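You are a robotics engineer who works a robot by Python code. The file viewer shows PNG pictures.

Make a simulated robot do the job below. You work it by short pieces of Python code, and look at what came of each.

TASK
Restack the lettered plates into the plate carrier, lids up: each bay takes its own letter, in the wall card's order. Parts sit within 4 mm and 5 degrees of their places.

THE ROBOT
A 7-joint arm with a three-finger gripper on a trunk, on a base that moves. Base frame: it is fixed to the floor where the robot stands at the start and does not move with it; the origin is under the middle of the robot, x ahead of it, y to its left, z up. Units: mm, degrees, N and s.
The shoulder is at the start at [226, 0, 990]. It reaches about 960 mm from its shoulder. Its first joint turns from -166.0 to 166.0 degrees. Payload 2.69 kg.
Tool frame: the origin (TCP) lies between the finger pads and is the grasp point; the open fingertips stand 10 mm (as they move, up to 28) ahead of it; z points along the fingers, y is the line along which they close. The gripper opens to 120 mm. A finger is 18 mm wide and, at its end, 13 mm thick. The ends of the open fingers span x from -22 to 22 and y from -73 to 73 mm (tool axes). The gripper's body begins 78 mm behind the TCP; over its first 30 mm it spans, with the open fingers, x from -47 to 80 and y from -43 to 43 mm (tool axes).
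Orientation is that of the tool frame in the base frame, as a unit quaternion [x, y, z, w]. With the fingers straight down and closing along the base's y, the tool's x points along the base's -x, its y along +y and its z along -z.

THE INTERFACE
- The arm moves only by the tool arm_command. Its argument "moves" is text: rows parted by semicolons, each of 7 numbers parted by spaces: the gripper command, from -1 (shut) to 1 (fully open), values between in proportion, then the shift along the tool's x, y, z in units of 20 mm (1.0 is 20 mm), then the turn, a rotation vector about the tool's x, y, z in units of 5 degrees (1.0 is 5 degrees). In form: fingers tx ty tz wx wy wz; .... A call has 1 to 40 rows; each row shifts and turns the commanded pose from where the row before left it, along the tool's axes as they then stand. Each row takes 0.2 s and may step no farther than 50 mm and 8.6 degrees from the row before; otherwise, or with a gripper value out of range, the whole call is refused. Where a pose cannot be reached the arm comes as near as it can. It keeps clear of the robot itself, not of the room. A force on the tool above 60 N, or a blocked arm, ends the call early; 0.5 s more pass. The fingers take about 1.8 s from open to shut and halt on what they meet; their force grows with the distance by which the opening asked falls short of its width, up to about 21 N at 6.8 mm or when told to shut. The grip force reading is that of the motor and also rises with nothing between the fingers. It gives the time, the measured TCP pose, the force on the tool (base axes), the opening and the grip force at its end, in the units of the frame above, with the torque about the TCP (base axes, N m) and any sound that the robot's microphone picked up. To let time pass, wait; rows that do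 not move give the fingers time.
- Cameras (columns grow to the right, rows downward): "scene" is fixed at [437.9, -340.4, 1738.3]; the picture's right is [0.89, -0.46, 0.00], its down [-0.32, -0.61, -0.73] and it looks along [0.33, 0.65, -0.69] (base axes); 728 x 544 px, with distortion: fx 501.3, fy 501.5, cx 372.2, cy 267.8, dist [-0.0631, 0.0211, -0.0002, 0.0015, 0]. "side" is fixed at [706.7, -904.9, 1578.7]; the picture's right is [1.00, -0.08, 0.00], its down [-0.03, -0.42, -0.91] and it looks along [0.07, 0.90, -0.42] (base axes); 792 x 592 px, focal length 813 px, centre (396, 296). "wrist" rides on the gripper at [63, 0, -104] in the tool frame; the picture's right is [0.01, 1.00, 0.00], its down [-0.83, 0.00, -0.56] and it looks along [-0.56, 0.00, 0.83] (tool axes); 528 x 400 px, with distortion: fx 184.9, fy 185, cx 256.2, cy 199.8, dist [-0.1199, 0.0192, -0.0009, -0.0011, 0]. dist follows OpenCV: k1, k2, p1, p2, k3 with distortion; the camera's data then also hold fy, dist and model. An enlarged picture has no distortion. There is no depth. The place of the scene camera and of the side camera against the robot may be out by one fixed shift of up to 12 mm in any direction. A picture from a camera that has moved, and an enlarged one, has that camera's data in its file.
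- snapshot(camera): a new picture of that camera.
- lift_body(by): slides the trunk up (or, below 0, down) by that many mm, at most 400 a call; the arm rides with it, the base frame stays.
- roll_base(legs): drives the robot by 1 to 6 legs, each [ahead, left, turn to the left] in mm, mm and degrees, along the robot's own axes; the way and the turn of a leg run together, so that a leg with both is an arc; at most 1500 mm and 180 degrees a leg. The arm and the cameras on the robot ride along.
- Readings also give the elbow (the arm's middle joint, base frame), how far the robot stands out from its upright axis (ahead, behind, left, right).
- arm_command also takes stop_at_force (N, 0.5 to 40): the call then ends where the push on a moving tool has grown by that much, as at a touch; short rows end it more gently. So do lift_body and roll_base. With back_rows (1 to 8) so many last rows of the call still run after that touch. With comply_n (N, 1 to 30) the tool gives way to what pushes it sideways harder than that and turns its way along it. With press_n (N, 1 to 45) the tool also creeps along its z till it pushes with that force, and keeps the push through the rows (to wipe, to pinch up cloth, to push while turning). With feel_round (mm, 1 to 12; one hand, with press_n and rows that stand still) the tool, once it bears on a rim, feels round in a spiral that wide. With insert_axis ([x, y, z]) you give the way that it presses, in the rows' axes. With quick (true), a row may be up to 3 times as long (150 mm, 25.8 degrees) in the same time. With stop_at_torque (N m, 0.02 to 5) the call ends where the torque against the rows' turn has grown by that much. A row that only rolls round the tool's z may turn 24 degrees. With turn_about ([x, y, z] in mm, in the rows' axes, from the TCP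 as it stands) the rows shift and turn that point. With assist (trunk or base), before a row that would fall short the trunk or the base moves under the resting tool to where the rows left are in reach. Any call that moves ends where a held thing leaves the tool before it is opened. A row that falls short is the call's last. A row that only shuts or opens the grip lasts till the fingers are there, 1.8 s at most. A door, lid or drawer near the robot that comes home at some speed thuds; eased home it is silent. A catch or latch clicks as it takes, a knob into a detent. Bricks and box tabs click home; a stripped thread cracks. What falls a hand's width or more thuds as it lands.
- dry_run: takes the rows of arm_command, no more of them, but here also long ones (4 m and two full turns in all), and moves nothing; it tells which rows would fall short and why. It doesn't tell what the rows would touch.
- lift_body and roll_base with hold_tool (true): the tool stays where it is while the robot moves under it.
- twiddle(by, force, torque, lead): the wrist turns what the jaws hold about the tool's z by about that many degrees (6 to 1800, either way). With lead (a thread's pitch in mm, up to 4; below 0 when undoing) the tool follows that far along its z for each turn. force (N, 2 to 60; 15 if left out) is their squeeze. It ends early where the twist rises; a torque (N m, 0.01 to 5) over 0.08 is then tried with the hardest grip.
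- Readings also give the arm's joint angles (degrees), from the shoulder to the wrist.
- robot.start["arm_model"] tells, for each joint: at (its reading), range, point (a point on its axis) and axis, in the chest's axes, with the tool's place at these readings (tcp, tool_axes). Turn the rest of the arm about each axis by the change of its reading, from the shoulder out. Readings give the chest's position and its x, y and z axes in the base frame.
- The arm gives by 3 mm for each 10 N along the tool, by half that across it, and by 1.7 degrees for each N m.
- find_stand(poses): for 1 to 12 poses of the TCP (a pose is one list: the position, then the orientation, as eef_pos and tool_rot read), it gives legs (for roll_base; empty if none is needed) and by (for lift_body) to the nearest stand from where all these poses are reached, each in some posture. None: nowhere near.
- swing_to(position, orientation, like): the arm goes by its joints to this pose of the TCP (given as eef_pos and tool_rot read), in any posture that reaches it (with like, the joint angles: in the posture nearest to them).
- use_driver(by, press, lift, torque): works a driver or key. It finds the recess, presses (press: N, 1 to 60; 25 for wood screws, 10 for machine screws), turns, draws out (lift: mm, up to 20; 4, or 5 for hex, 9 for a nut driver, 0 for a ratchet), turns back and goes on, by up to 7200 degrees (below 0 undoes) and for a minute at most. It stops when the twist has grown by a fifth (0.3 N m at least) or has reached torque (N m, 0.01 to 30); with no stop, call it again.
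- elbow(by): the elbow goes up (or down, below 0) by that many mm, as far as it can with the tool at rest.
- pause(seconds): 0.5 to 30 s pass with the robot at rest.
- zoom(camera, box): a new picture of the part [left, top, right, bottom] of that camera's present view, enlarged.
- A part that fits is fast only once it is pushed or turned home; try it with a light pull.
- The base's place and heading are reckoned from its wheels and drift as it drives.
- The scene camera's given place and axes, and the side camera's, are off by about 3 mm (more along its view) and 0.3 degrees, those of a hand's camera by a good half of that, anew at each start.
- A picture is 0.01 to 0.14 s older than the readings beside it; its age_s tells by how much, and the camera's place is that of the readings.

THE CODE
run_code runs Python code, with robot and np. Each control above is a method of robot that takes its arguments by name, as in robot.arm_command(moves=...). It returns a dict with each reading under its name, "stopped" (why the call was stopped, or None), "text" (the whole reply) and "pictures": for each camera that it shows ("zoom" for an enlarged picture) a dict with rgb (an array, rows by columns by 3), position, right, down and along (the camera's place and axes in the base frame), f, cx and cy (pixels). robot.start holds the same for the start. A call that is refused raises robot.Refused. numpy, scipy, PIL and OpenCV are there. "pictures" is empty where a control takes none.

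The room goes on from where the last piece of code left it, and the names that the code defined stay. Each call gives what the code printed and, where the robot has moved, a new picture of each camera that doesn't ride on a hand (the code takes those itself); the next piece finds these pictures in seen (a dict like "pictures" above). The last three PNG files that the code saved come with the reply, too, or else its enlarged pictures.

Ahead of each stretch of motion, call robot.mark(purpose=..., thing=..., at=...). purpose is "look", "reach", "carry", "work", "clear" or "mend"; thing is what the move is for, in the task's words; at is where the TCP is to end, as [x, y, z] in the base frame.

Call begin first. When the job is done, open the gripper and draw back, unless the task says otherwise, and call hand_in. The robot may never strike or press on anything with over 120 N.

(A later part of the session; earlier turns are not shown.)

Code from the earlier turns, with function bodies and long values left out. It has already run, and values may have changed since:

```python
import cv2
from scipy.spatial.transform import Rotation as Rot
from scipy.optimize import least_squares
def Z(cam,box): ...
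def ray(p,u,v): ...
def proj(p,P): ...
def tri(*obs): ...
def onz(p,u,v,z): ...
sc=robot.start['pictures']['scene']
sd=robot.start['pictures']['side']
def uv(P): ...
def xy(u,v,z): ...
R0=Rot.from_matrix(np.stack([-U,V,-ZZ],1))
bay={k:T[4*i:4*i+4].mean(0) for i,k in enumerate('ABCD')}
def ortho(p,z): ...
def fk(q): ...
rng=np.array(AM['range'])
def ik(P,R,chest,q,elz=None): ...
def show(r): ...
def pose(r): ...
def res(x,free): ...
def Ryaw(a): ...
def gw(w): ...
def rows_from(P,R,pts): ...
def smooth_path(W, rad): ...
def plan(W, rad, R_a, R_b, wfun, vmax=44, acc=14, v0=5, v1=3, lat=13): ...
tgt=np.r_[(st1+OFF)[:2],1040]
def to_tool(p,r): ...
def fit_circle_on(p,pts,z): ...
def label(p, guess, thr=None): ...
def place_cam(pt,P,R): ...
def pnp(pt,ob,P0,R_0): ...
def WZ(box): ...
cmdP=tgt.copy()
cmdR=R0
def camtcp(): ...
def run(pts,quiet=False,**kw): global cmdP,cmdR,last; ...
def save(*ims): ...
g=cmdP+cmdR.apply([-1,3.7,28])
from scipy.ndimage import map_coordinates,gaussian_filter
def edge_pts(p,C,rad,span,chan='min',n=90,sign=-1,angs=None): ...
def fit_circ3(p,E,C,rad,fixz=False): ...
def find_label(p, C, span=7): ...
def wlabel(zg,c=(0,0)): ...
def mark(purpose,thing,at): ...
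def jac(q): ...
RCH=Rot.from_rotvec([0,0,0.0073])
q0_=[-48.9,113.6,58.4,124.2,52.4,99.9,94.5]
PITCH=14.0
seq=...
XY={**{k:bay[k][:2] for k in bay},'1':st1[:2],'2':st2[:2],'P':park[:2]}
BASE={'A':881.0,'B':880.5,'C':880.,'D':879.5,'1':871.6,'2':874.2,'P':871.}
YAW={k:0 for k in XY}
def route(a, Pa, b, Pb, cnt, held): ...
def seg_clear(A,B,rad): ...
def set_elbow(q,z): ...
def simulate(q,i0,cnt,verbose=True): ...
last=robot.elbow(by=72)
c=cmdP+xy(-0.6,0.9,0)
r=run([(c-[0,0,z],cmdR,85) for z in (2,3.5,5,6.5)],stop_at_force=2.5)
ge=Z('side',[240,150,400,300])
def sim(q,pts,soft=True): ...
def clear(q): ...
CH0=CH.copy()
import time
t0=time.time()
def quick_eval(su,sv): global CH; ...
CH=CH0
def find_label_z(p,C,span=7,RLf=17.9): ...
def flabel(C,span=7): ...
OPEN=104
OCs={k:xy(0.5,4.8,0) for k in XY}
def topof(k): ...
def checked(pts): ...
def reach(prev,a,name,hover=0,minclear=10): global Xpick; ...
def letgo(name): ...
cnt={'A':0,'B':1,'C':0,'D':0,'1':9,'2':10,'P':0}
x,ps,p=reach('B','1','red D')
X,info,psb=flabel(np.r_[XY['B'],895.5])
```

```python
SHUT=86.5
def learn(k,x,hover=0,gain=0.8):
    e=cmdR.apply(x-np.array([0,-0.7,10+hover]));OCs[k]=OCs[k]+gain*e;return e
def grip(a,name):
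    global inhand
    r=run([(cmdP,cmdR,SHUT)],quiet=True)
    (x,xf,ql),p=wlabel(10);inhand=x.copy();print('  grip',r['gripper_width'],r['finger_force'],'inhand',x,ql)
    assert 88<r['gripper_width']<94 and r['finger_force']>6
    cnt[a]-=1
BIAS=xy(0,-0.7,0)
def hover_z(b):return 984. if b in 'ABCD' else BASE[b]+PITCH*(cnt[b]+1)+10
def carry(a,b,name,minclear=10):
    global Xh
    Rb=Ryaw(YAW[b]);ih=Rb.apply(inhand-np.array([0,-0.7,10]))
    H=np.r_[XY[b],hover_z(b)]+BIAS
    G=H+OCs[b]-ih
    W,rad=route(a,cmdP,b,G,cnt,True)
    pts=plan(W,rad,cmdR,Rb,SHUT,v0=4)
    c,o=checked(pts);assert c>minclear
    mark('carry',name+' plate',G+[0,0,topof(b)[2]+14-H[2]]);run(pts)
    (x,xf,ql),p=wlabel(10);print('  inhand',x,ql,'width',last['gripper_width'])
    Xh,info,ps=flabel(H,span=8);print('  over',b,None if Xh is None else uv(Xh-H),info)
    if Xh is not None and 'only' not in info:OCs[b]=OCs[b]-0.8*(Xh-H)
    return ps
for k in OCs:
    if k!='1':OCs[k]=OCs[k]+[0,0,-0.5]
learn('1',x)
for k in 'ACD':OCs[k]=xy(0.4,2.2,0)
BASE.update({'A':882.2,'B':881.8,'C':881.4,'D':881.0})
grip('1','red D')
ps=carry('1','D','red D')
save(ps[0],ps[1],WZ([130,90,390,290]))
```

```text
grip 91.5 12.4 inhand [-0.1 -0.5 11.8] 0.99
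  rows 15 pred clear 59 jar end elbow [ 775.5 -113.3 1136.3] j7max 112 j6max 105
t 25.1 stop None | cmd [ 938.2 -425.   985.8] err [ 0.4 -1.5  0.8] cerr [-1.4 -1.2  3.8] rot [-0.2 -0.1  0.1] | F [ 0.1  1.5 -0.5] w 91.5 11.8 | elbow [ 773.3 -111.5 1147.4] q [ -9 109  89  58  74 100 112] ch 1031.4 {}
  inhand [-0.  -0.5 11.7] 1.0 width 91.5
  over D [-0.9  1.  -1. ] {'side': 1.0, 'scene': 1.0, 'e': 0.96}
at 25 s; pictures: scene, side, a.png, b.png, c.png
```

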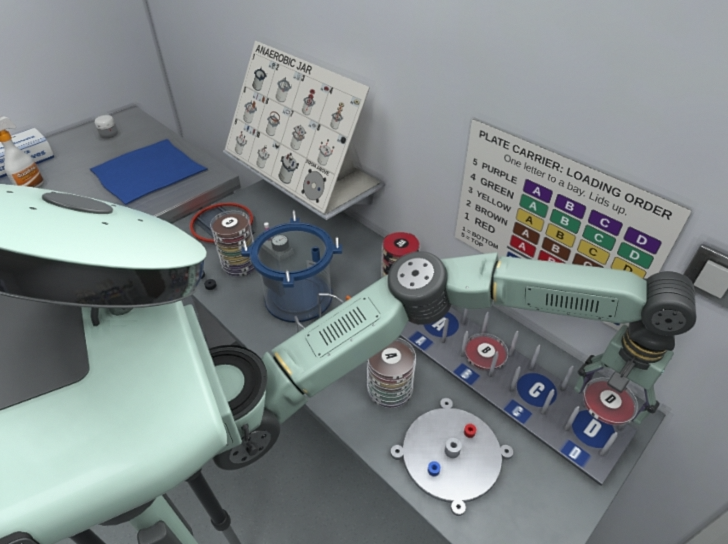

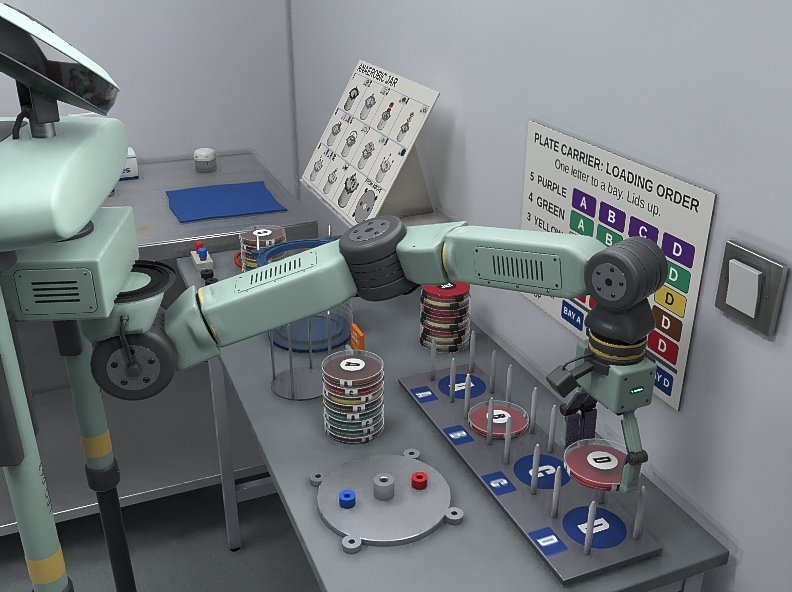

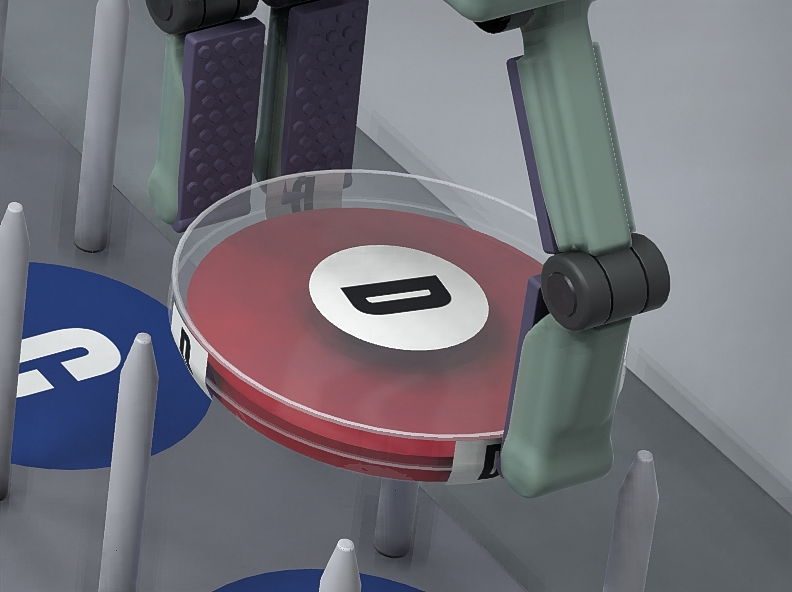

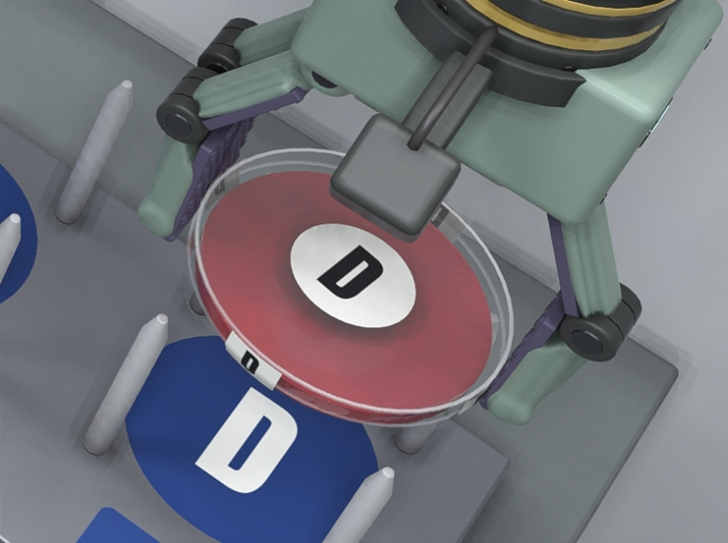

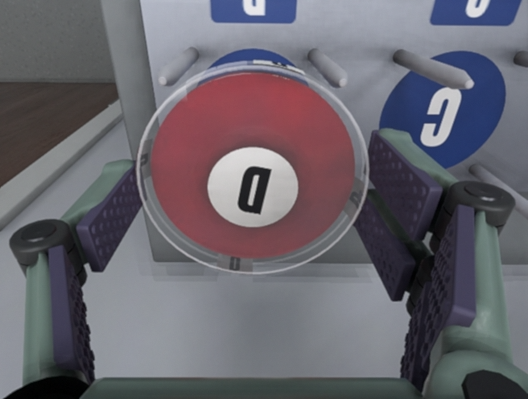

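```python
BIAS=xy(0,0,0)
def lower(b,name,guard=True,press=0.3):
    global cmdP
    tgt_=np.r_[XY[b],BASE[b]+PITCH*(cnt[b]+1)]+BIAS
    d=tgt_-Xh;assert np.linalg.norm(d[:2])<5,d
    start=cmdP.copy();c=cmdP+np.r_[d[:2],0];dz=-d[2]+press
    if guard:
        zs=[2.5,7]+list(np.linspace(7,dz-3,max(int((dz-10)/15)+2,2))[1:])+[dz-1.2,dz] if dz>13 else [2.5,dz*0.6,dz-1.2,dz]
        pts=[((start+np.r_[d[:2],0]*0.75 if i==0 else c)-[0,0,z],cmdR,SHUT) for i,z in enumerate(zs)]
        r=run(pts,stop_at_force=5)
    else:
        pts=plan([start,c-[0,0,5],c-[0,0,dz-2]],[(4,3)],cmdR,cmdR,SHUT,vmax=16,acc=5,v0=3,v1=2)+[(c-[0,0,dz-0.7],cmdR,SHUT),(c-[0,0,dz],cmdR,SHUT)]
        r=run(pts)
    (x,xf,ql),p=wlabel(10);X,info,ps=flabel(tgt_,span=4);print('  down: inhand',x,'plate',None if X is None else uv(X-tgt_),info)
    return r,ps
def release(b,name):
    mark('clear',name+' plate',cmdP);run([(cmdP,cmdR,95),(cmdP,cmdR,OPEN)],quiet=True);cnt[b]+=1
    X,info,ps=flabel(topof(b),span=5);print('  released',name,'in',b,None if X is None else uv(X-topof(b)),info,'w',last['gripper_width'],'t',last['clock']);return ps
r,ps=lower('D','red D')
if not r['stopped']:ps=release('D','red D')
save(ps[0],ps[1])
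```

```text
t 29.3 stop None | cmd [ 939.1 -425.4  897.6] err [-0.1 -0.2  0.5] cerr [-0.3 -0.7  4. ] rot [-0.2 -0.1  0.2] | F [ 0.2 -0.4  0. ] w 91.5 12.1 | elbow [ 787.8  -97.4 1107. ] q [-12 102  92  65  78  93 109] ch 1031.3 {}
  down: inhand [-0.  -0.5 11.7] plate [0.  1.3 0. ] {'side': 0.87, 'scene': 0.78, 'e': 0.89}
  released red D in D [-0.   1.2 -0.4] {'side': 0.86, 'scene': 0.76, 'e': 0.88} w 104.1 t 30.3
at 30 s; pictures: scene, side, a.png, b.png
```

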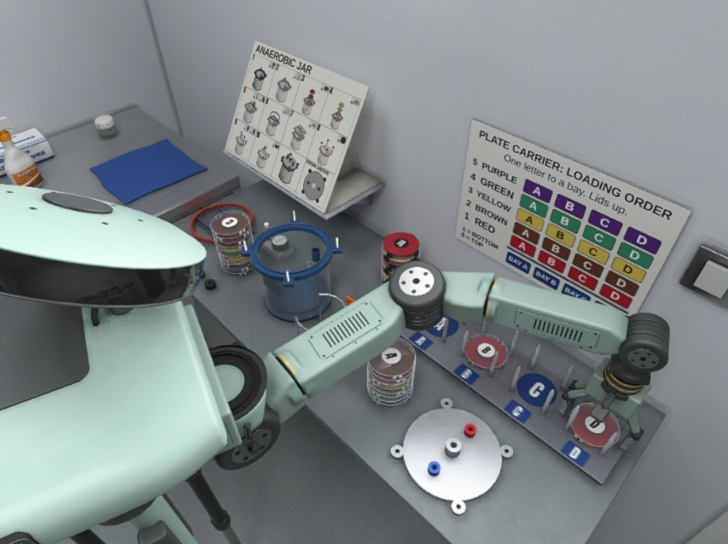

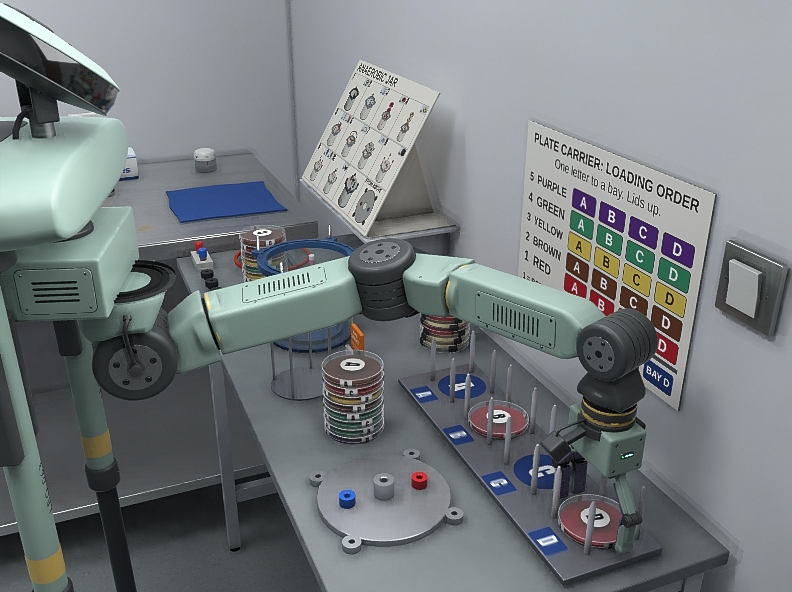

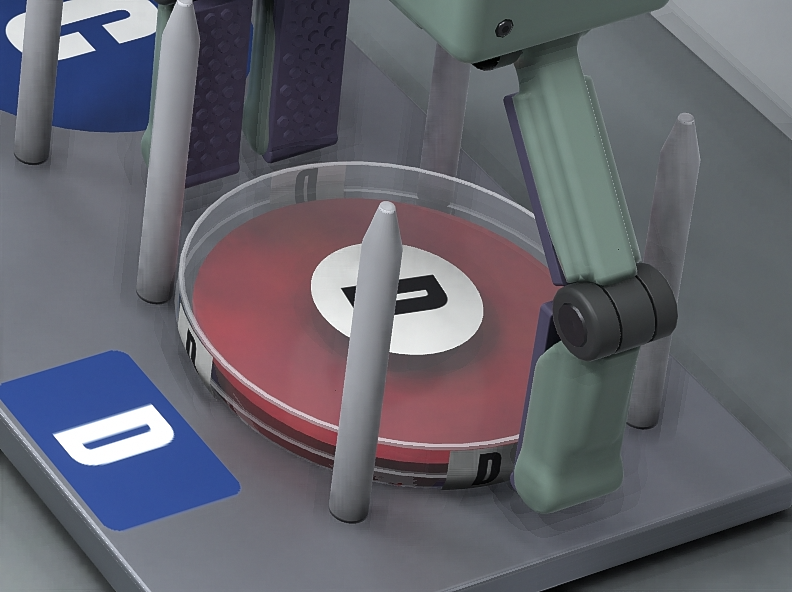

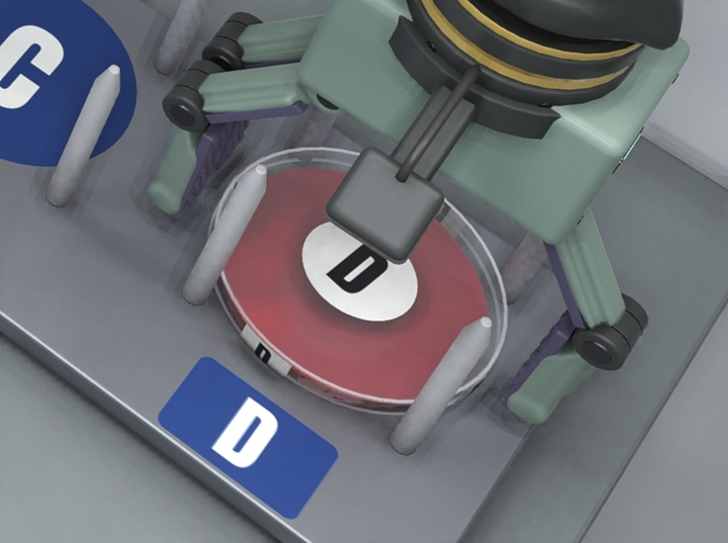

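```python
BASE['D']=880.6;BASE['C']=881.2
def pick(prev,a,name,tol=(2.5,3.5,2.2)):
    x,ps,p=reach(prev,a,name);learn(a,x)
    e=x-np.array([0,-0.7,10])
    if abs(e[0])>tol[0] or abs(e[1])>tol[1] or e[2]>tol[2] or e[2]<-1.8:
        print('  OFF at pick',e);return False,p
    grip(a,name);return True,p
ok,p=pick('D','1','brown A')
if ok:
    ps=carry('1','P','brown A');save(p,ps[0],ps[1])
```

```text
next brown A [737.3 -88.9 983.9] {'side': 1.0, 'scene': 0.88, 'e': 0.46}
  rows 18 pred clear -6 jar end elbow [ 658.6  251.3 1112. ] j7max 113 j6max 107
Traceback (most recent call last):
  File "code27", line 9, in <module>
    ok,p=pick('D','1','brown A')
         ~~~~^^^^^^^^^^^^^^^^^^^
  File "code27", line 4, in pick
    x,ps,p=reach(prev,a,name);learn(a,x)
           ~~~~~^^^^^^^^^^^^^
  File "code24", line 45, in reach
    c,o=checked(pts);assert c>minclear
                            ^^^^^^^^^^
AssertionError
at 30 s; pictures: 114_zoom.png, 115_zoom.png
```

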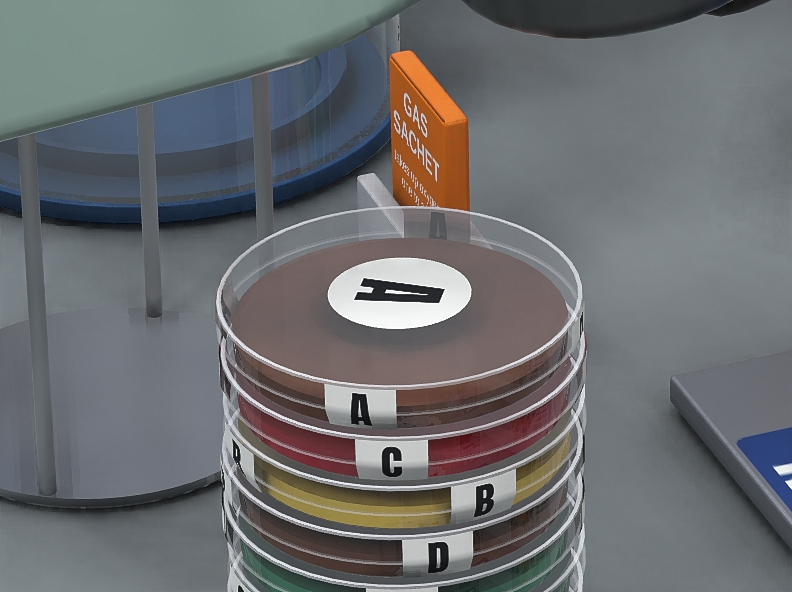

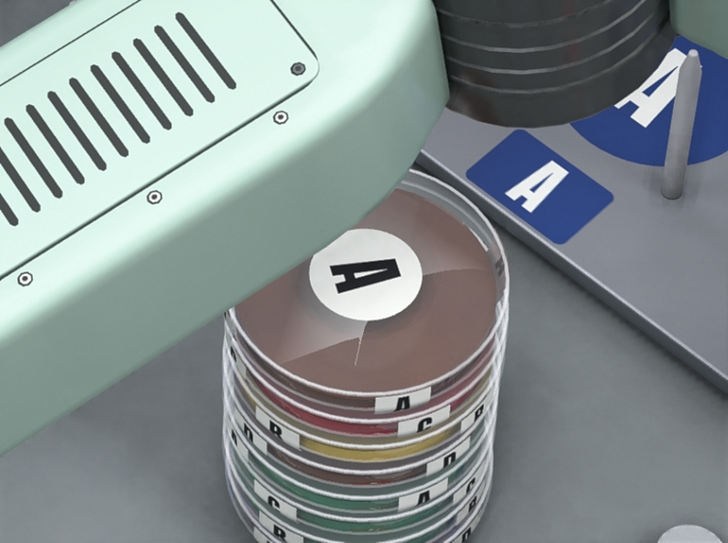

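```python
def sim2(q,pts,par,dts=None,tail=0.45):
    t2,t6,k=par;q=np.array(q,float);out=[];lo=rng[:,0]+2;hi=rng[:,1]-2
    shi=rng[:,1]-15;shi[1]=t2;shi[5]=t6;shi[3]=141;slo=rng[:,0]+15
    pts=list(pts)+[pts[-1]];dts=([0.2]*(len(pts)-1) if dts is None else list(dts))+[tail]
    for (P_,R_,*_),dt in zip(pts,dts):
        Pl=RCH.inv().apply(P_-CH);Rl=RCH.inv()*R_
        Jm=jac(q)[0];n=np.linalg.svd(Jm)[2][-1];gq=-(np.maximum(q-shi,0)+np.minimum(q-slo,0))
        act=np.abs(gq)>0;h=max((n[act]**2).sum(),1e-3)
        q=q+n*(n@gq)/h*(1-np.exp(-k*h*dt))
        for it in range(30):
            Jm,t,Rm,Jp=jac(q);e=np.r_[Pl-t,(Rl*Rot.from_matrix(Rm).inv()).as_rotvec()]
            n=np.linalg.norm(e[:3])+200*np.linalg.norm(e[3:])
            if n<0.2:break
            e*=min(1,25/n);dq=np.degrees(np.linalg.pinv(Jm)@e)
            bad=((q+dq>hi)&(dq>0))|((q+dq<lo)&(dq<0))
            if bad.any():
                W=np.where(bad,0.02,1);dq=np.degrees(W*(np.linalg.pinv(Jm*W)@e))
            q=q+dq
        out.append((q.copy(),RCH.apply(fk(q)[0][3])+CH))
    return out
cn=lambda **k:{**{'A':0,'B':1,'C':0,'D':0,'1':9,'2':10,'P':0},**k}
Pb=xy(938,-176.9,896.4);Ps=xy(737.8,-83.9,997.9);Pd=xy(938.2,-425,985.8);Ph=xy(938.1,-175.5,984)
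D=[(q0_,plan([[717.9,-10.3,1039],tgt],[],Ryaw(-18),R0,104),None,1157),
 ([-74.8,107.5,54.7,126.2,53.9,105.1,100.7],[(g+[0,0,14],R0),(g,R0)],[.3,.3],1143),
 ([-76,105,57,129,57,103,100],plan([g,g+[0,0,32],np.r_[Ph[:2],1034],Ph],[(22,30),(70,42)],R0,R0,85,v0=4),None,1139),
 ([-50.5,119.2,90.0,91.5,60.9,89.2,121.5],[(Ph-[0,0,z],R0) for z in np.linspace(5,85,17)],None,1143),
 ([-50.3,108,91.1,96.9,72.3,86.7,116.4],plan(*route('B',Pb,'1',Ps,cn(),False),R0,R0,100),None,1170),
 ([-80,110,61,131,56,97,104],[(Ps,R0)]*5+plan(*route('1',Ps,'D',Pd,cn(**{'1':8}),True),R0,R0,100),None,1147),
 ([-9,109,89,58,74,100,112],[(Pd-[0,0,z],R0) for z in np.linspace(5,88,18)],None,1107)]
print('real',[d[3] for d in D])
for par in [(124,115,0),(109,100,2),(109,100,1),(109,105,2),(106,100,1),(104,100,1),(104,95,1),(109,100,4),(100,95,0.6)]:
    print(par,[int(sim2(q,p_,par,dt)[-1][1][2]) for q,p_,dt,_ in D])
```

```text
real [1157, 1143, 1139, 1143, 1170, 1147, 1107]
(124, 115, 0) [1142, 1144, 1138, 1172, 1192, 1161, 1107]
(109, 100, 2) [1161, 1156, 1149, 1139, 1160, 1147, 1107]
(109, 100, 1) [1152, 1151, 1146, 1148, 1169, 1151, 1107]
(109, 105, 2) [1146, 1144, 1137, 1139, 1158, 1146, 1107]
(106, 100, 1) [1150, 1150, 1141, 1137, 1158, 1146, 1105]
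(104, 100, 1) [1147, 1147, 1137, 1130, 1151, 1143, 1102]
(104, 95, 1) [1156, 1154, 1147, 1130, 1162, 1149, 1106]
(109, 100, 4) [1173, 1161, 1149, 1131, 1157, 1146, 1107]
(100, 95, 0.6) [1146, 1147, 1139, 1131, 1159, 1147, 1101]
at 30 s; pictures: none, as the robot has not moved
```

```python
eS=Z('side',[280,200,520,380]);eC=Z('scene',[320,220,540,385])
J=RCH.apply(fk(last['joint angles'])[0])+CH
Jm=jac(np.array(last['joint angles'],float))[0];ax4=RCH.apply(Jm[3:,3]);print(J[3],last['elbow'],ax4.round(2).tolist())
ims=[]
for p in(eS,eC):
    im=p['rgb'].copy()
    for s_ in(-60,-40,0,40,60,80):
        a=proj(p,J[3]+ax4*s_+[0,-2,8])[0];cv2.circle(im,(int(a[0]),int(a[1])),3,(255,0,0),-1)
    e1_=np.cross(ax4,[1,0,0]);e1_/=np.linalg.norm(e1_);e2_=np.cross(ax4,e1_)
    for s_ in(-55,55):
        for a_ in np.linspace(0,6.28,30):
            a=proj(p,J[3]+ax4*s_+45*(np.cos(a_)*e1_+np.sin(a_)*e2_)+[0,-2,8])[0];cv2.circle(im,(int(a[0]),int(a[1])),2,(255,255,0),-1)
    for A_,B_ in((J[1],J[3]),(J[3],J[5])):
        for f in np.linspace(0.2,0.8,4):
            for s_ in(-45,0,45):
                a=proj(p,A_+(B_-A_)*f+ax4*s_+[0,-2,8])[0];cv2.circle(im,(int(a[0]),int(a[1])),2,(0,0,255),-1)
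    ims.append(im)
save(*ims)
```

```text
[ 778.7  151.3 1106.4] [779.8, 149.3, 1105.1] [0.2, 0.09, -0.98]
at 30 s; pictures: a.png, b.png
```

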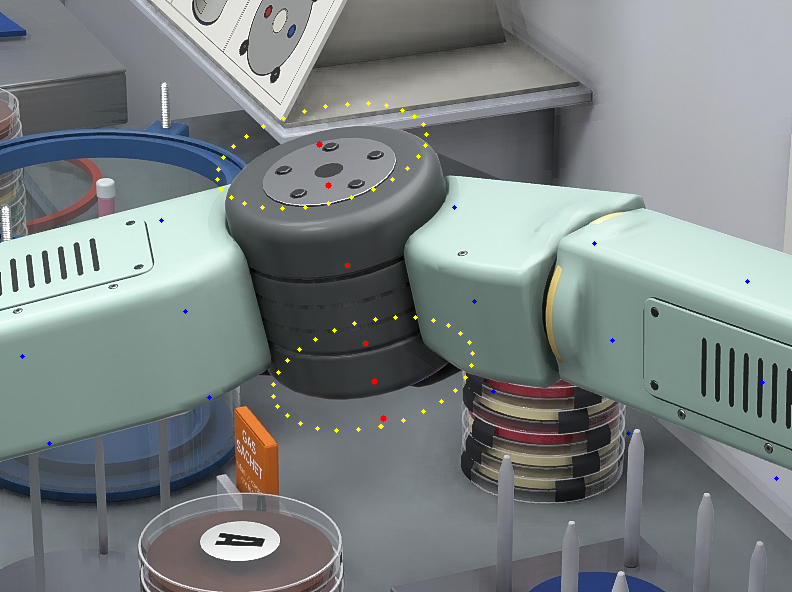

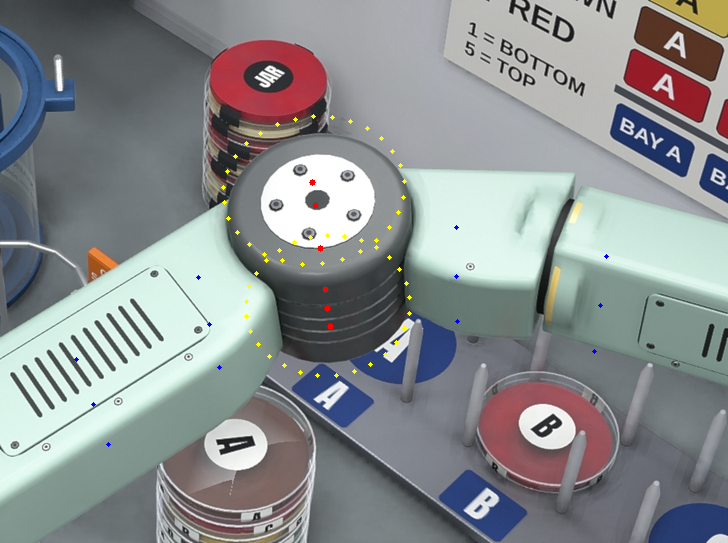

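```python
PAR=(109,102,1.2)
def sim(q,pts,dts=None):return sim2(q,pts,PAR,dts)
an=np.linspace(0,2*np.pi,40,endpoint=False);circ=np.c_[np.cos(an),np.sin(an),0*an]
dz8=np.array([0,2,-8.])
studs=np.array([[568.4,504.3,1054.2],[700.6,553.5,1054.3],[749.3,423.5,1053.9],[618.3,374.7,1053.2]])
CLOUD={'stud':np.vstack([studs,studs-[0,0,14]]+[s_+circ[::5]*14-[0,0,28] for s_ in studs])+dz8,'rim':np.array([659,464,1027.])+circ*92+dz8,'rack':xy(705,68,1011)+circ[::2]*52+dz8,'JAR':np.array([906,414,984.])+circ[::2]*45+dz8,'shelf':np.array([xy(893,v_,1030) for v_ in range(268,700,20)])+dz8}
def clear(q,c_=None):
    c_=c_ or cnt
    Jm,t,Rm,Jl=jac(np.array(q,float));J=RCH.apply(Jl)+CH;a4=RCH.apply(Jm[3:,3]);best=(1e9,'')
    cl=dict(CLOUD)
    for k in'12':cl['s'+k]=np.r_[XY[k],BASE[k]+14*c_[k]]+circ[::2]*45+dz8
    for n,Q in cl.items():
        d=Q-J[3];h=d@a4;r_=np.linalg.norm(d-h[:,None]*a4,axis=1)
        m=np.hypot(np.maximum(np.abs(h)-47,0),np.maximum(r_-47,0)).min();part='elbow'
        for nm,A_,B_ in(('upper',J[1],J[3]),('fore',J[3],J[5])):
            L=np.linalg.norm(B_-A_);e=(B_-A_)/L;d=Q-A_;s_=np.clip(d@e,0,L);mm=(np.linalg.norm(d-s_[:,None]*e,axis=1)-48).min()
            if mm<m:m,part=mm,nm
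        best=min(best,(m,part+'-'+n))
    return best
def simjob(q,i0,cnt0,P0,raise_at=20,verbose=True):
    c_=dict(cnt0);P_=P0;nr=0;worst=1e9
    for i in range(i0,len(seq)):
        a,b,n=seq[i];prev=seq[i-1][1];top=lambda k:np.r_[XY[k],BASE[k]+PITCH*c_[k]];txt=''
        pl=plan(*route(prev,P_,a,top(a),c_,False),Ryaw(YAW[prev]),Ryaw(YAW[a]),100);o=sim(q,pl);c1=min(clear(x[0],c_) for x in o[::2]+o[-1:]);q=o[-1][0];j7=max(x[0][6] for x in o);e1=o[-1][1][2]
        q=sim(q,[pl[-1]]*3)[-1][0]
        Pa=top(a);c_[a]-=1;Pb=top(b)+[0,0,14];H=np.r_[XY[b],984 if b in 'ABCD' else Pb[2]+10]
        o=sim(q,plan(*route(a,Pa,b,H,c_,True),Ryaw(YAW[a]),Ryaw(YAW[b]),100));c2=min(clear(x[0],c_) for x in o[::2]+o[-1:]);q=o[-1][0];j6=max(x[0][5] for x in o);j4=min(x[0][3] for x in o)
        dn=[(H+(Pb-H)*f,Ryaw(YAW[b])) for f in np.linspace(0,1,9)[1:]]+[(Pb,Ryaw(YAW[b]))]*4
        o=sim(q,dn);c3=clear(o[-1][0],c_)
        if c3[0]<raise_at:
            q=set_elbow(q,1205);o=sim(q,dn);txt='RAISE %d ->'%c3[0];c3=clear(o[-1][0],c_);nr+=1
        q=o[-1][0];c_[b]+=1;P_=Pb;worst=min(worst,c1[0],c2[0],c3[0])
        if verbose:print(i,a,b,'pick %d %s (%d)'%(*c1,e1),'carry %d %s'%c2,txt,'down %d %s (%d)'%(*c3,o[-1][1][2]),'j4 %d j6 %d j7 %d'%(j4,j6,j7))
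    return nr,worst
def set_elbow(q,z):
    q=np.array(q,float);_,t0,R_0,_=jac(q);P_=RCH.apply(t0)+CH;R_=RCH*Rot.from_matrix(R_0)
    for i in range(100):
        Jm,t,Rm,Jp=jac(q);n=np.linalg.svd(Jm)[2][-1];z0=Jp[3][2]+CH[2]
        if abs(z0-z)<4:break
        s_=np.sign((fk(q+n*0.1)[0][3][2]-Jp[3][2])*(z-z0));q=sim2(q+s_*n*1.2,[(P_,R_)],(124,115,0))[0][0]
    return q
t0=time.time();print(simjob(last['joint angles'],2,cnt,cmdP),time.time()-t0)
```

```text
2 1 P pick 41 elbow-stud (1126) carry 47 elbow-stud  down 71 upper-rack (1127) j4 92 j6 103 j7 112
3 1 C pick 20 elbow-stud (1102) carry 29 elbow-stud  down 25 upper-rack (1096) j4 79 j6 103 j7 96
4 2 C pick 28 upper-rack (1148) carry 69 upper-rack  down 46 upper-rack (1130) j4 77 j6 110 j7 154
5 2 A pick 50 upper-rack (1140) carry 65 upper-stud  down 27 elbow-stud (1125) j4 76 j6 110 j7 154
6 P A pick 32 elbow-stud (1136) carry 30 upper-stud RAISE 1 -> down 52 elbow-stud (1153) j4 91 j6 105 j7 128
7 2 B pick 57 elbow-stud (1133) carry 67 upper-rack  down 40 elbow-stud (1134) j4 77 j6 110 j7 155
8 2 A pick 45 elbow-stud (1125) carry 65 upper-stud  down 38 elbow-stud (1137) j4 76 j6 110 j7 154
9 1 B pick 43 elbow-stud (1165) carry 61 upper-rack  down 39 elbow-stud (1132) j4 91 j6 97 j7 128
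10 1 D pick 43 elbow-stud (1140) carry 69 elbow-stud  down 79 upper-rack (1115) j4 57 j6 100 j7 117
11 1 A pick 30 elbow-stud (1111) carry 29 upper-stud RAISE 11 -> down 59 elbow-stud (1161) j4 96 j6 104 j7 112
12 2 1 pick 64 elbow-stud (1119) carry 93 fore-stud  down 78 fore-stud (1162) j4 77 j6 110 j7 155
13 2 C pick 84 fore-stud (1112) carry 69 upper-rack  down 50 upper-rack (1137) j4 77 j6 110 j7 155
14 2 D pick 54 upper-rack (1104) carry 89 upper-rack  down 84 upper-rack (1124) j4 56 j6 110 j7 154
15 1 D pick 35 elbow-stud (1116) carry 41 elbow-stud  down 85 upper-rack (1124) j4 57 j6 100 j7 112
16 1 C pick 17 elbow-stud (1099) carry 23 elbow-stud  down 44 upper-rack (1126) j4 79 j6 100 j7 111
17 1 B pick 13 elbow-stud (1094) carry 18 elbow-stud  down 34 elbow-stud (1117) j4 91 j6 102 j7 110
18 1 D pick 9 elbow-stud (1089) carry 13 elbow-stud  down 88 upper-rack (1129) j4 57 j6 101 j7 115
19 2 B pick 74 elbow-stud (1097) carry 67 upper-rack  down 55 elbow-stud (1150) j4 77 j6 110 j7 154
20 2 A pick 59 upper-rack (1090) carry 65 upper-stud  down 49 elbow-stud (1149) j4 76 j6 111 j7 154
21 2 C pick 54 elbow-stud (1083) carry 69 upper-rack  down 58 upper-rack (1148) j4 77 j6 110 j7 155
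(2, np.float64(9.505252640051001)) 8.428410053253174
at 30 s; pictures: none, as the robot has not moved
```

```python
for y in (-30,30):
    YAW['1']=y;print('yaw',y);print(simjob(last['joint angles'],2,cnt,cmdP,raise_at=25))
YAW['1']=0
ok,p=pick('D','1','brown A')
if ok:
    ps=carry('1','P','brown A');save(p,ps[0],ps[1])
```

```text
yaw -30
2 1 P pick 28 elbow-stud (1113) carry 39 elbow-stud  down 77 upper-rack (1140) j4 92 j6 104 j7 127
3 1 C pick 11 elbow-rim (1091) carry 25 elbow-stud  down 33 upper-rack (1109) j4 79 j6 104 j7 125
4 2 C pick 36 upper-rack (1147) carry 69 upper-rack  down 46 upper-rack (1130) j4 77 j6 110 j7 154
5 2 A pick 50 upper-rack (1140) carry 65 upper-stud  down 27 elbow-stud (1125) j4 76 j6 110 j7 154
6 P A pick 32 elbow-stud (1136) carry 30 upper-stud RAISE 1 -> down 52 elbow-stud (1153) j4 91 j6 105 j7 128
7 2 B pick 57 elbow-stud (1133) carry 67 upper-rack  down 40 elbow-stud (1134) j4 77 j6 110 j7 155
8 2 A pick 45 elbow-stud (1125) carry 65 upper-stud  down 38 elbow-stud (1137) j4 76 j6 110 j7 154
9 1 B pick 43 elbow-stud (1144) carry 66 upper-rack  down 44 elbow-stud (1138) j4 91 j6 96 j7 131
10 1 D pick 37 elbow-stud (1119) carry 42 elbow-stud  down 80 upper-rack (1119) j4 57 j6 99 j7 129
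11 1 A pick 11 elbow-stud (1092) carry 15 elbow-stud RAISE 17 -> down 59 elbow-stud (1161) j4 96 j6 103 j7 127
12 2 1 pick 64 elbow-stud (1119) carry 92 fore-stud  down 78 fore-stud (1161) j4 77 j6 111 j7 155
13 2 C pick 84 fore-stud (1114) carry 69 upper-rack  down 51 upper-rack (1137) j4 77 j6 110 j7 155
14 2 D pick 54 upper-rack (1104) carry 89 upper-rack  down 84 upper-rack (1124) j4 56 j6 110 j7 154
15 1 D pick 11 elbow-stud (1092) carry 15 elbow-stud  down 86 upper-rack (1127) j4 57 j6 102 j7 127
16 1 C pick 9 fore-stud (1079) carry 11 elbow-stud  down 47 upper-rack (1131) j4 79 j6 103 j7 127
17 1 B pick 2 fore-stud (1073) carry 9 fore-stud  down 37 elbow-stud (1126) j4 91 j6 103 j7 127
18 1 D pick 0 fore-stud (1072) carry 5 fore-stud  down 89 upper-rack (1133) j4 57 j6 102 j7 127
19 2 B pick 78 upper-rack (1097) carry 67 upper-rack  down 55 elbow-stud (1150) j4 77 j6 110 j7 154
20 2 A pick 59 upper-rack (1090) carry 65 upper-stud  down 49 elbow-stud (1149) j4 76 j6 111 j7 154
21 2 C pick 54 elbow-stud (1083) carry 69 upper-rack  down 58 upper-rack (1148) j4 77 j6 110 j7 155
(2, np.float64(-0.9655250557466317))
yaw 30
2 1 P pick 63 upper-s1 (1144) carry 68 elbow-stud  down 66 upper-rack (1117) j4 92 j6 100 j7 112
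3 1 C pick 30 elbow-stud (1115) carry 30 elbow-stud RAISE 19 -> down 60 upper-rack (1152) j4 79 j6 104 j7 82
4 2 C pick 63 upper-rack (1147) carry 69 upper-rack  down 46 upper-rack (1130) j4 77 j6 110 j7 154
5 2 A pick 50 upper-rack (1140) carry 65 upper-stud  down 27 elbow-stud (1125) j4 76 j6 110 j7 154
6 P A pick 32 elbow-stud (1136) carry 30 upper-stud RAISE 1 -> down 52 elbow-stud (1153) j4 91 j6 105 j7 128
7 2 B pick 57 elbow-stud (1133) carry 67 upper-rack  down 40 elbow-stud (1134) j4 77 j6 110 j7 155
8 2 A pick 45 elbow-stud (1125) carry 65 upper-stud  down 38 elbow-stud (1137) j4 76 j6 110 j7 154
9 1 B pick 43 elbow-stud (1182) carry 54 upper-rack  down 32 elbow-stud (1120) j4 91 j6 100 j7 128
10 1 D pick 36 elbow-stud (1153) carry 69 upper-rack  down 76 upper-rack (1109) j4 57 j6 101 j7 116
11 1 A pick 47 elbow-stud (1125) carry 20 upper-stud RAISE 5 -> down 59 elbow-stud (1160) j4 96 j6 106 j7 111
12 2 1 pick 63 elbow-stud (1119) carry 94 fore-stud  down 78 fore-stud (1162) j4 77 j6 110 j7 155
13 2 C pick 84 fore-stud (1111) carry 69 upper-rack  down 50 upper-rack (1137) j4 77 j6 110 j7 154
14 2 D pick 54 upper-rack (1104) carry 89 upper-rack  down 84 upper-rack (1124) j4 56 j6 110 j7 154
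15 1 D pick 59 fore-stud (1138) carry 65 fore-stud  down 83 upper-rack (1121) j4 57 j6 101 j7 112
16 1 C pick 38 elbow-stud (1116) carry 43 elbow-stud  down 40 upper-rack (1119) j4 79 j6 101 j7 111
17 1 B pick 32 fore-stud (1112) carry 35 elbow-stud  down 30 upper-rack (1109) j4 91 j6 103 j7 110
18 1 D pick 27 fore-stud (1110) carry 33 fore-stud  down 86 upper-rack (1125) j4 57 j6 101 j7 115
19 2 B pick 70 elbow-stud (1097) carry 67 upper-rack  down 55 elbow-stud (1150) j4 77 j6 110 j7 154
20 2 A pick 59 upper-rack (1090) carry 65 upper-stud  down 49 elbow-stud (1149) j4 76 j6 111 j7 154
21 2 C pick 54 elbow-stud (1083) carry 69 upper-rack  down 58 upper-rack (1148) j4 77 j6 110 j7 155
(3, np.float64(20.57970979656301))
next brown A [737.3 -88.9 983.9] {'side': 1.0, 'scene': 0.89, 'e': 0.46}
  rows 18 pred clear 41 elbow-stud end elbow [ 650.8  253.2 1124.9] j7max 113 j6max 104
t 34.4 stop None | cmd [738.  -85.3 982.6] err [ 1.1 -1.9  1.6] cerr [ 0.7 -0.8  3.5] rot [-0.2 -0.1  0.1] | F [ 1.1 -0.2 -1. ] w 104.1 0.1 | elbow [ 640.6  256.3 1146.4] q [-78 106  62 132  59  98 102] ch 1032.5 {}
  label in tool [ 0.4  0.1 10.7] [ 0.8  0.1 17.5] 0.98
  grip 91.5 12.0 inhand [ 0.5 -0.5 10.7] 0.99
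  rows 17 pred clear 72 elbow-stud end elbow [ 783.6  -64.2 1139.6] j7max 102 j6max 100
t 39.3 stop None | cmd [ 766.  -425.4  895.2] err [ 2.4 -1.8  1.4] cerr [ 0.7 -1.9  2.2] rot [-0.3 -0.1  0.2] | F [0.5 0.4 0.3] w 91.5 12.0 | elbow [ 789.   -64.5 1122.8] q [-17 104  88  98  76  90  81] ch 1030.6 {}
  inhand [ 0.6 -0.5 10.6] 0.97 width 91.5
Traceback (most recent call last):
  File "code31", line 7, in <module>
    ps=carry('1','P','brown A');save(p,ps[0],ps[1])
  File "code25", line 23, in carry
    Xh,info,ps=flabel(H,span=8);print('  over',b,None if Xh is None else uv(Xh-H),info)
               ~~~~~~^^^^^^^^^^
  File "code24", line 21, in flabel
    p=Z(cam,[int(q[0]-h[0]),int(q[1]-h[1]),int(q[0]+h[0]),int(q[1]+h[1])]);ps.append(p)
  File "code3", line 5, in Z
    return robot.zoom(camera=cam,box=box)['pictures']['zoom']
           ~~~~~~~~~~^^^^^^^^^^^^^^^^^^^^
Refused: 607 is not a number from 0 to 592
at 39 s; pictures: scene, side, 122_zoom.png, 125_zoom.png, 128_zoom.png
```

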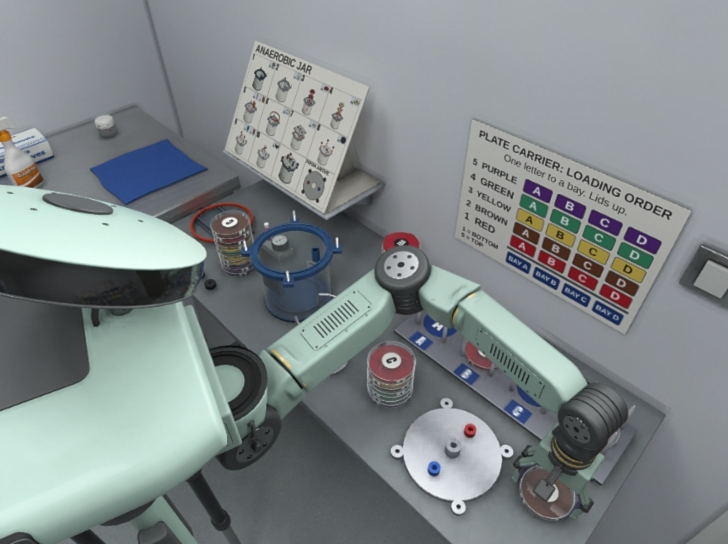

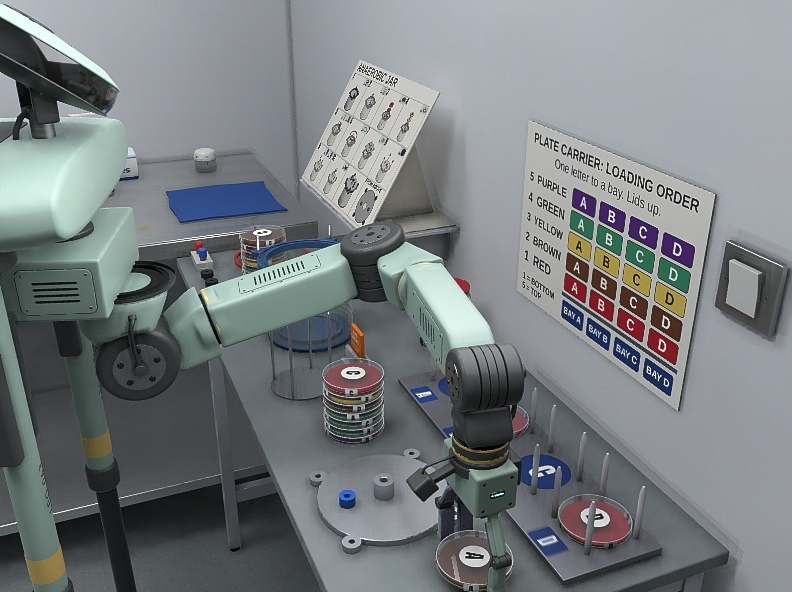

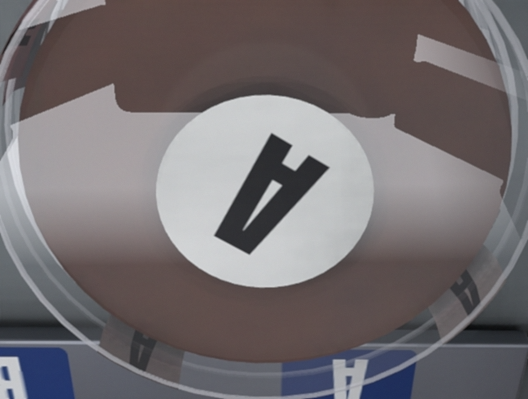

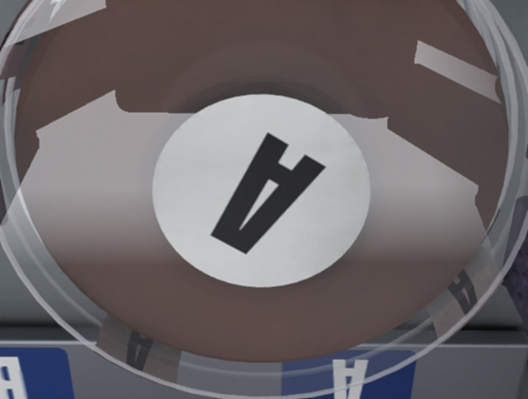

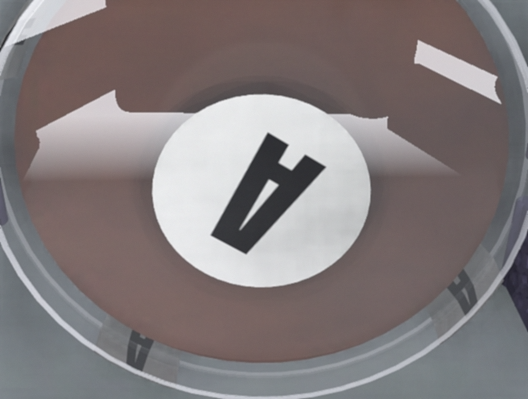

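```python
def Z(cam,box):
    Wd,Hd={'side':(792,592),'scene':(728,544),'wrist':(528,400)}[cam];b=list(box)
    for i,m in((0,Wd),(1,Hd)):
        s_=max(0,-b[i])-max(0,b[i+2]-m);b[i]+=s_;b[i+2]+=s_
    return robot.zoom(camera=cam,box=b)['pictures']['zoom']
r=run([(cmdP-[0,0,z],cmdR,SHUT) for z in(3,6,8.3,9.5)],stop_at_force=5)
print(robot.pause.__doc__ if False else '',wlabel(10)[0])
if not r['stopped']:
    Ppark=cmdP.copy();ihpark=inhand.copy()
    mark('clear','brown A plate',cmdP);run([(cmdP,cmdR,95),(cmdP,cmdR,OPEN)]);cnt['P']+=1
    xp=wlabel(10)[0][0];print('after release',xp)
    YAW['1']=20
    ok,p=pick('P','1','red C')
    X,info,ps=flabel(topof('P'));print('parked',uv(X),info)
    XY['P']=X[:2];BASE['P']=X[2]-14;OCs['P']=Ppark+R0.apply(xp-np.array([0,-0.7,10]))-X;print(uv(OCs['P']))
    if ok:
        ps=carry('1','C','red C');save(p,ps[0],ps[1])
```

```text
t 40.4 stop None | cmd [ 766.  -425.4  885.7] err [ 0.  -0.8  0.3] cerr [-0.7 -1.9  0.9] rot [-0.3 -0.1  0.2] | F [-0.1  0.7 -0.2] w 91.5 12.0 | elbow [ 792.2  -64.4 1118.5] q [-17 104  89  99  76  89  80] ch 1030.6 {}
 (array([ 0.6, -0.5, 10.6]), array([ 0.9, -0.5, 17.5]), 0.99)
t 41.4 stop None | cmd [ 766.  -425.4  885.7] err [-0.1 -0.7  0.3] cerr [-0.8 -1.7  0.9] rot [-0.3 -0.1  0.2] | F [-0.1 -0.1  0.6] w 103.5 0.1 | elbow [ 792.2  -64.4 1118.5] q [-17 104  89  99  76  89  80] ch 1030.6 {}
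after release [ 0.6 -0.5 10.7]
next red C [737.7 -89.5 969.8] {'side': 1.0, 'scene': 1.0, 'e': 0.48}
  rows 17 pred clear 22 elbow-stud end elbow [ 656.8  254.  1107.4] j7max 83 j6max 106
t 45.1 stop None | cmd [738.  -85.3 967.9] err [2.  0.9 0.4] cerr [1.3 0.2 2. ] rot [-0.1 -0.4 -0.2] | F [-0.  -0.4 -0.1] w 103.5 0.1 | elbow [ 645.6  256.4 1127. ] q [-77 103  63 134  62 100  80] ch 1030.8 {}
  label in tool [ 1.2 -2.1  8.8] [ 0.5 -2.1 17.8] 0.98
  grip 91.6 11.9 inhand [ 1.1 -0.5  9.2] 1.0
parked [ 765.1 -425.6  883.2] {'side': 1.0, 'scene': 1.0, 'e': 0.42}
[0.4 0.5 1.7]
  rows 12 pred clear 44 elbow-stud end elbow [ 783.5   15.2 1139. ] j7max 111 j6max 102
t 49.2 stop None | cmd [ 939.4 -301.3  983.2] err [ 0.2  0.3 -0.9] cerr [-0.2 -0.5  2.1] rot [ 0.1 -0.1 -0.1] | F [-0.2 -0.8  0.3] w 91.6 11.8 | elbow [ 785.    13.1 1135.1] q [-30 106  81  79  76 102 111] ch 1030.8 {}
  inhand [ 1.1 -0.5  9.1] 1.0 width 91.6
  over C [-0.7  1.6 -1.5] {'side': 1.0, 'scene': 1.0, 'e': 0.93}
at 49 s; pictures: scene, side, a.png, b.png, c.png
```

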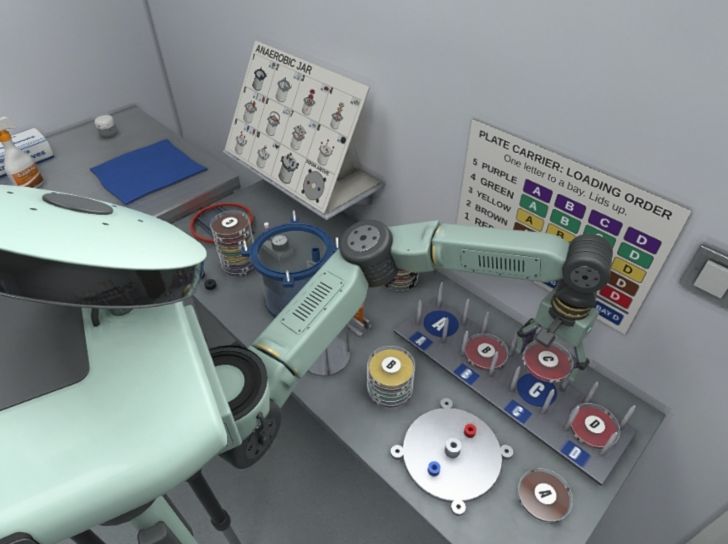

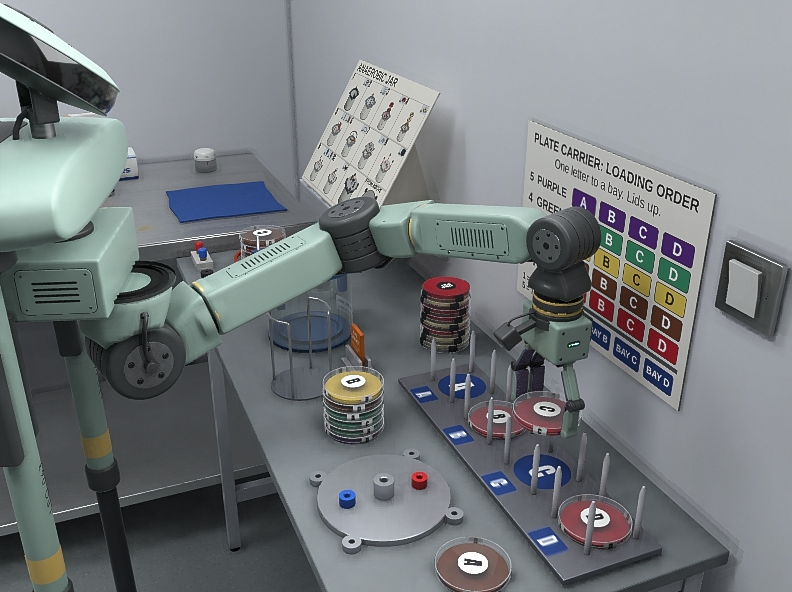

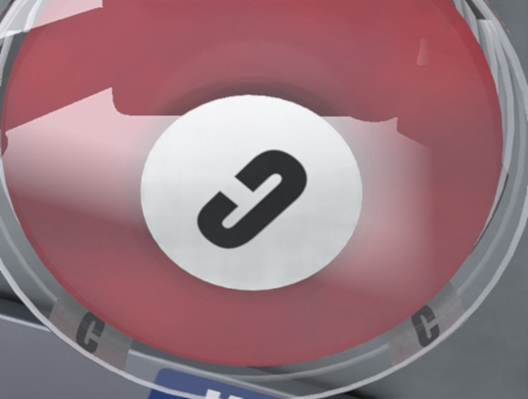

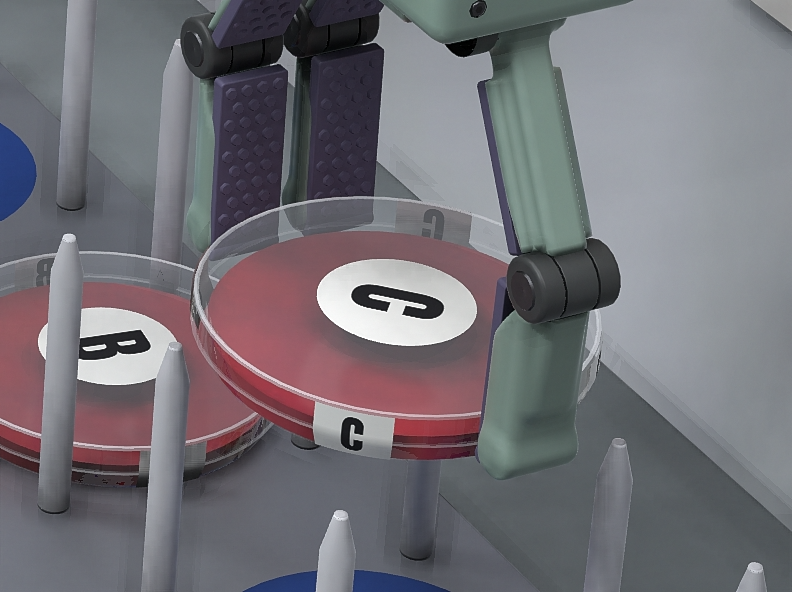

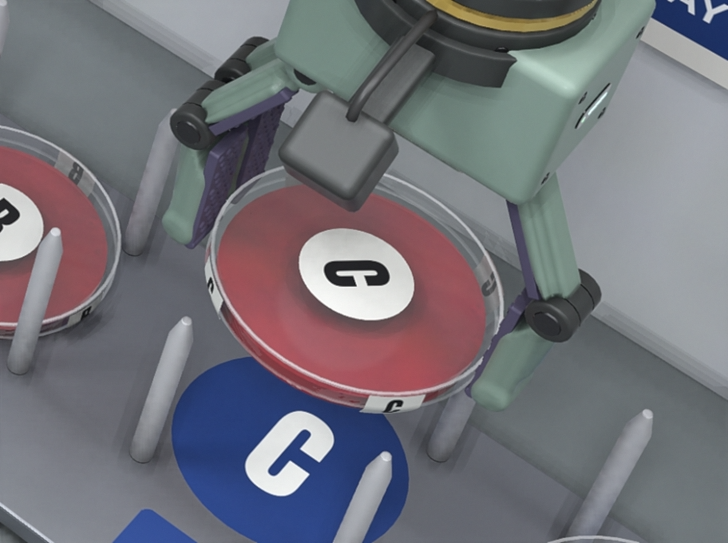

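```python
def need_raise(b,thr=24):
    global last,Xh
    dz=Xh[2]-(BASE[b]+14*(cnt[b]+1));n=int(dz/5)+2
    o=sim(last['joint angles'],[(cmdP-[0,0,z],cmdR) for z in np.linspace(0,dz,n)]+[(cmdP-[0,0,dz],cmdR)]*4);c=clear(o[-1][0]);print('  down clearance %.0f %s'%c,uv(o[-1][1]))
    if c[0]<thr:
        last=robot.elbow(by=float(1205-last['elbow'][2]));X,info,ps=flabel(Xh);print('  raised',uv(last['elbow']),None if X is None else uv(X-Xh),info)
        if X is not None and 'only' not in info:Xh=X
def place(b,name,thr=24):
    assert Xh is not None
    need_raise(b,thr);r,ps=lower(b,name)
    if r['stopped']:return False,ps
    return True,release(b,name)
ok,ps=place('C','red C')
if ok:
    OCs['2']=xy(0.5,6,-2)
    x,ps2,p=reach('C','2','brown C',hover=28)
    save(ps[0],WZ([130,90,390,290]),Z('side',[200,170,330,300]))
```

```text
down clearance 23 upper-rack [ 793.    27.3 1094. ]
  raised [ 755.4    8.8 1210.3] [-0.3 -0.5  0.6] {'side': 1.0, 'scene': 1.0, 'e': 0.94}
t 54.4 stop None | cmd [ 940.4 -302.4  895. ] err [ 1.9 -0.1  3.1] cerr [ 1.3 -1.9  4.5] rot [ 0.1 -0.2 -0. ] | F [-0.4  0.7 -1.4] w 91.6 12.2 | elbow [ 787.6   22.3 1132.8] q [-31 107  93  84  73  88 110] ch 1031.1 {}
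  down: inhand [ 1.1 -0.5  9.1] plate [ 1.1 -0.8  2.6] {'side': 0.82, 'scene': 0.94, 'e': 0.87}
  released red C in C [ 1.2 -0.4  0.1] {'side': 0.82, 'scene': 0.96, 'e': 0.85} w 103.5 t 55.4
next brown C [ 735.4  429.8 1013.8] {'side': 0.99, 'scene': 1.0, 'e': 0.59}
  rows 27 pred clear 50 upper-rack end elbow [ 416.4  310.9 1160.4] j7max 156 j6max 113
t 61.1 stop None | cmd [ 735.9  435.8 1039.8] err [ 2.9 -0.8 -1.7] cerr [ 3.6 -0.6  1.1] rot [-0.1 -0.  -0. ] | F [-0.  -0.1  0.6] w 103.5 0.1 | elbow [ 419.9  313.4 1150.6] q [-117  108   74   79   75  109  155] ch 1030.6 {}
  label in tool [-1.8  2.9 36.4] [-2.6  3.  17.8] 1.0
at 61 s; pictures: scene, side, a.png, b.png, c.png
```

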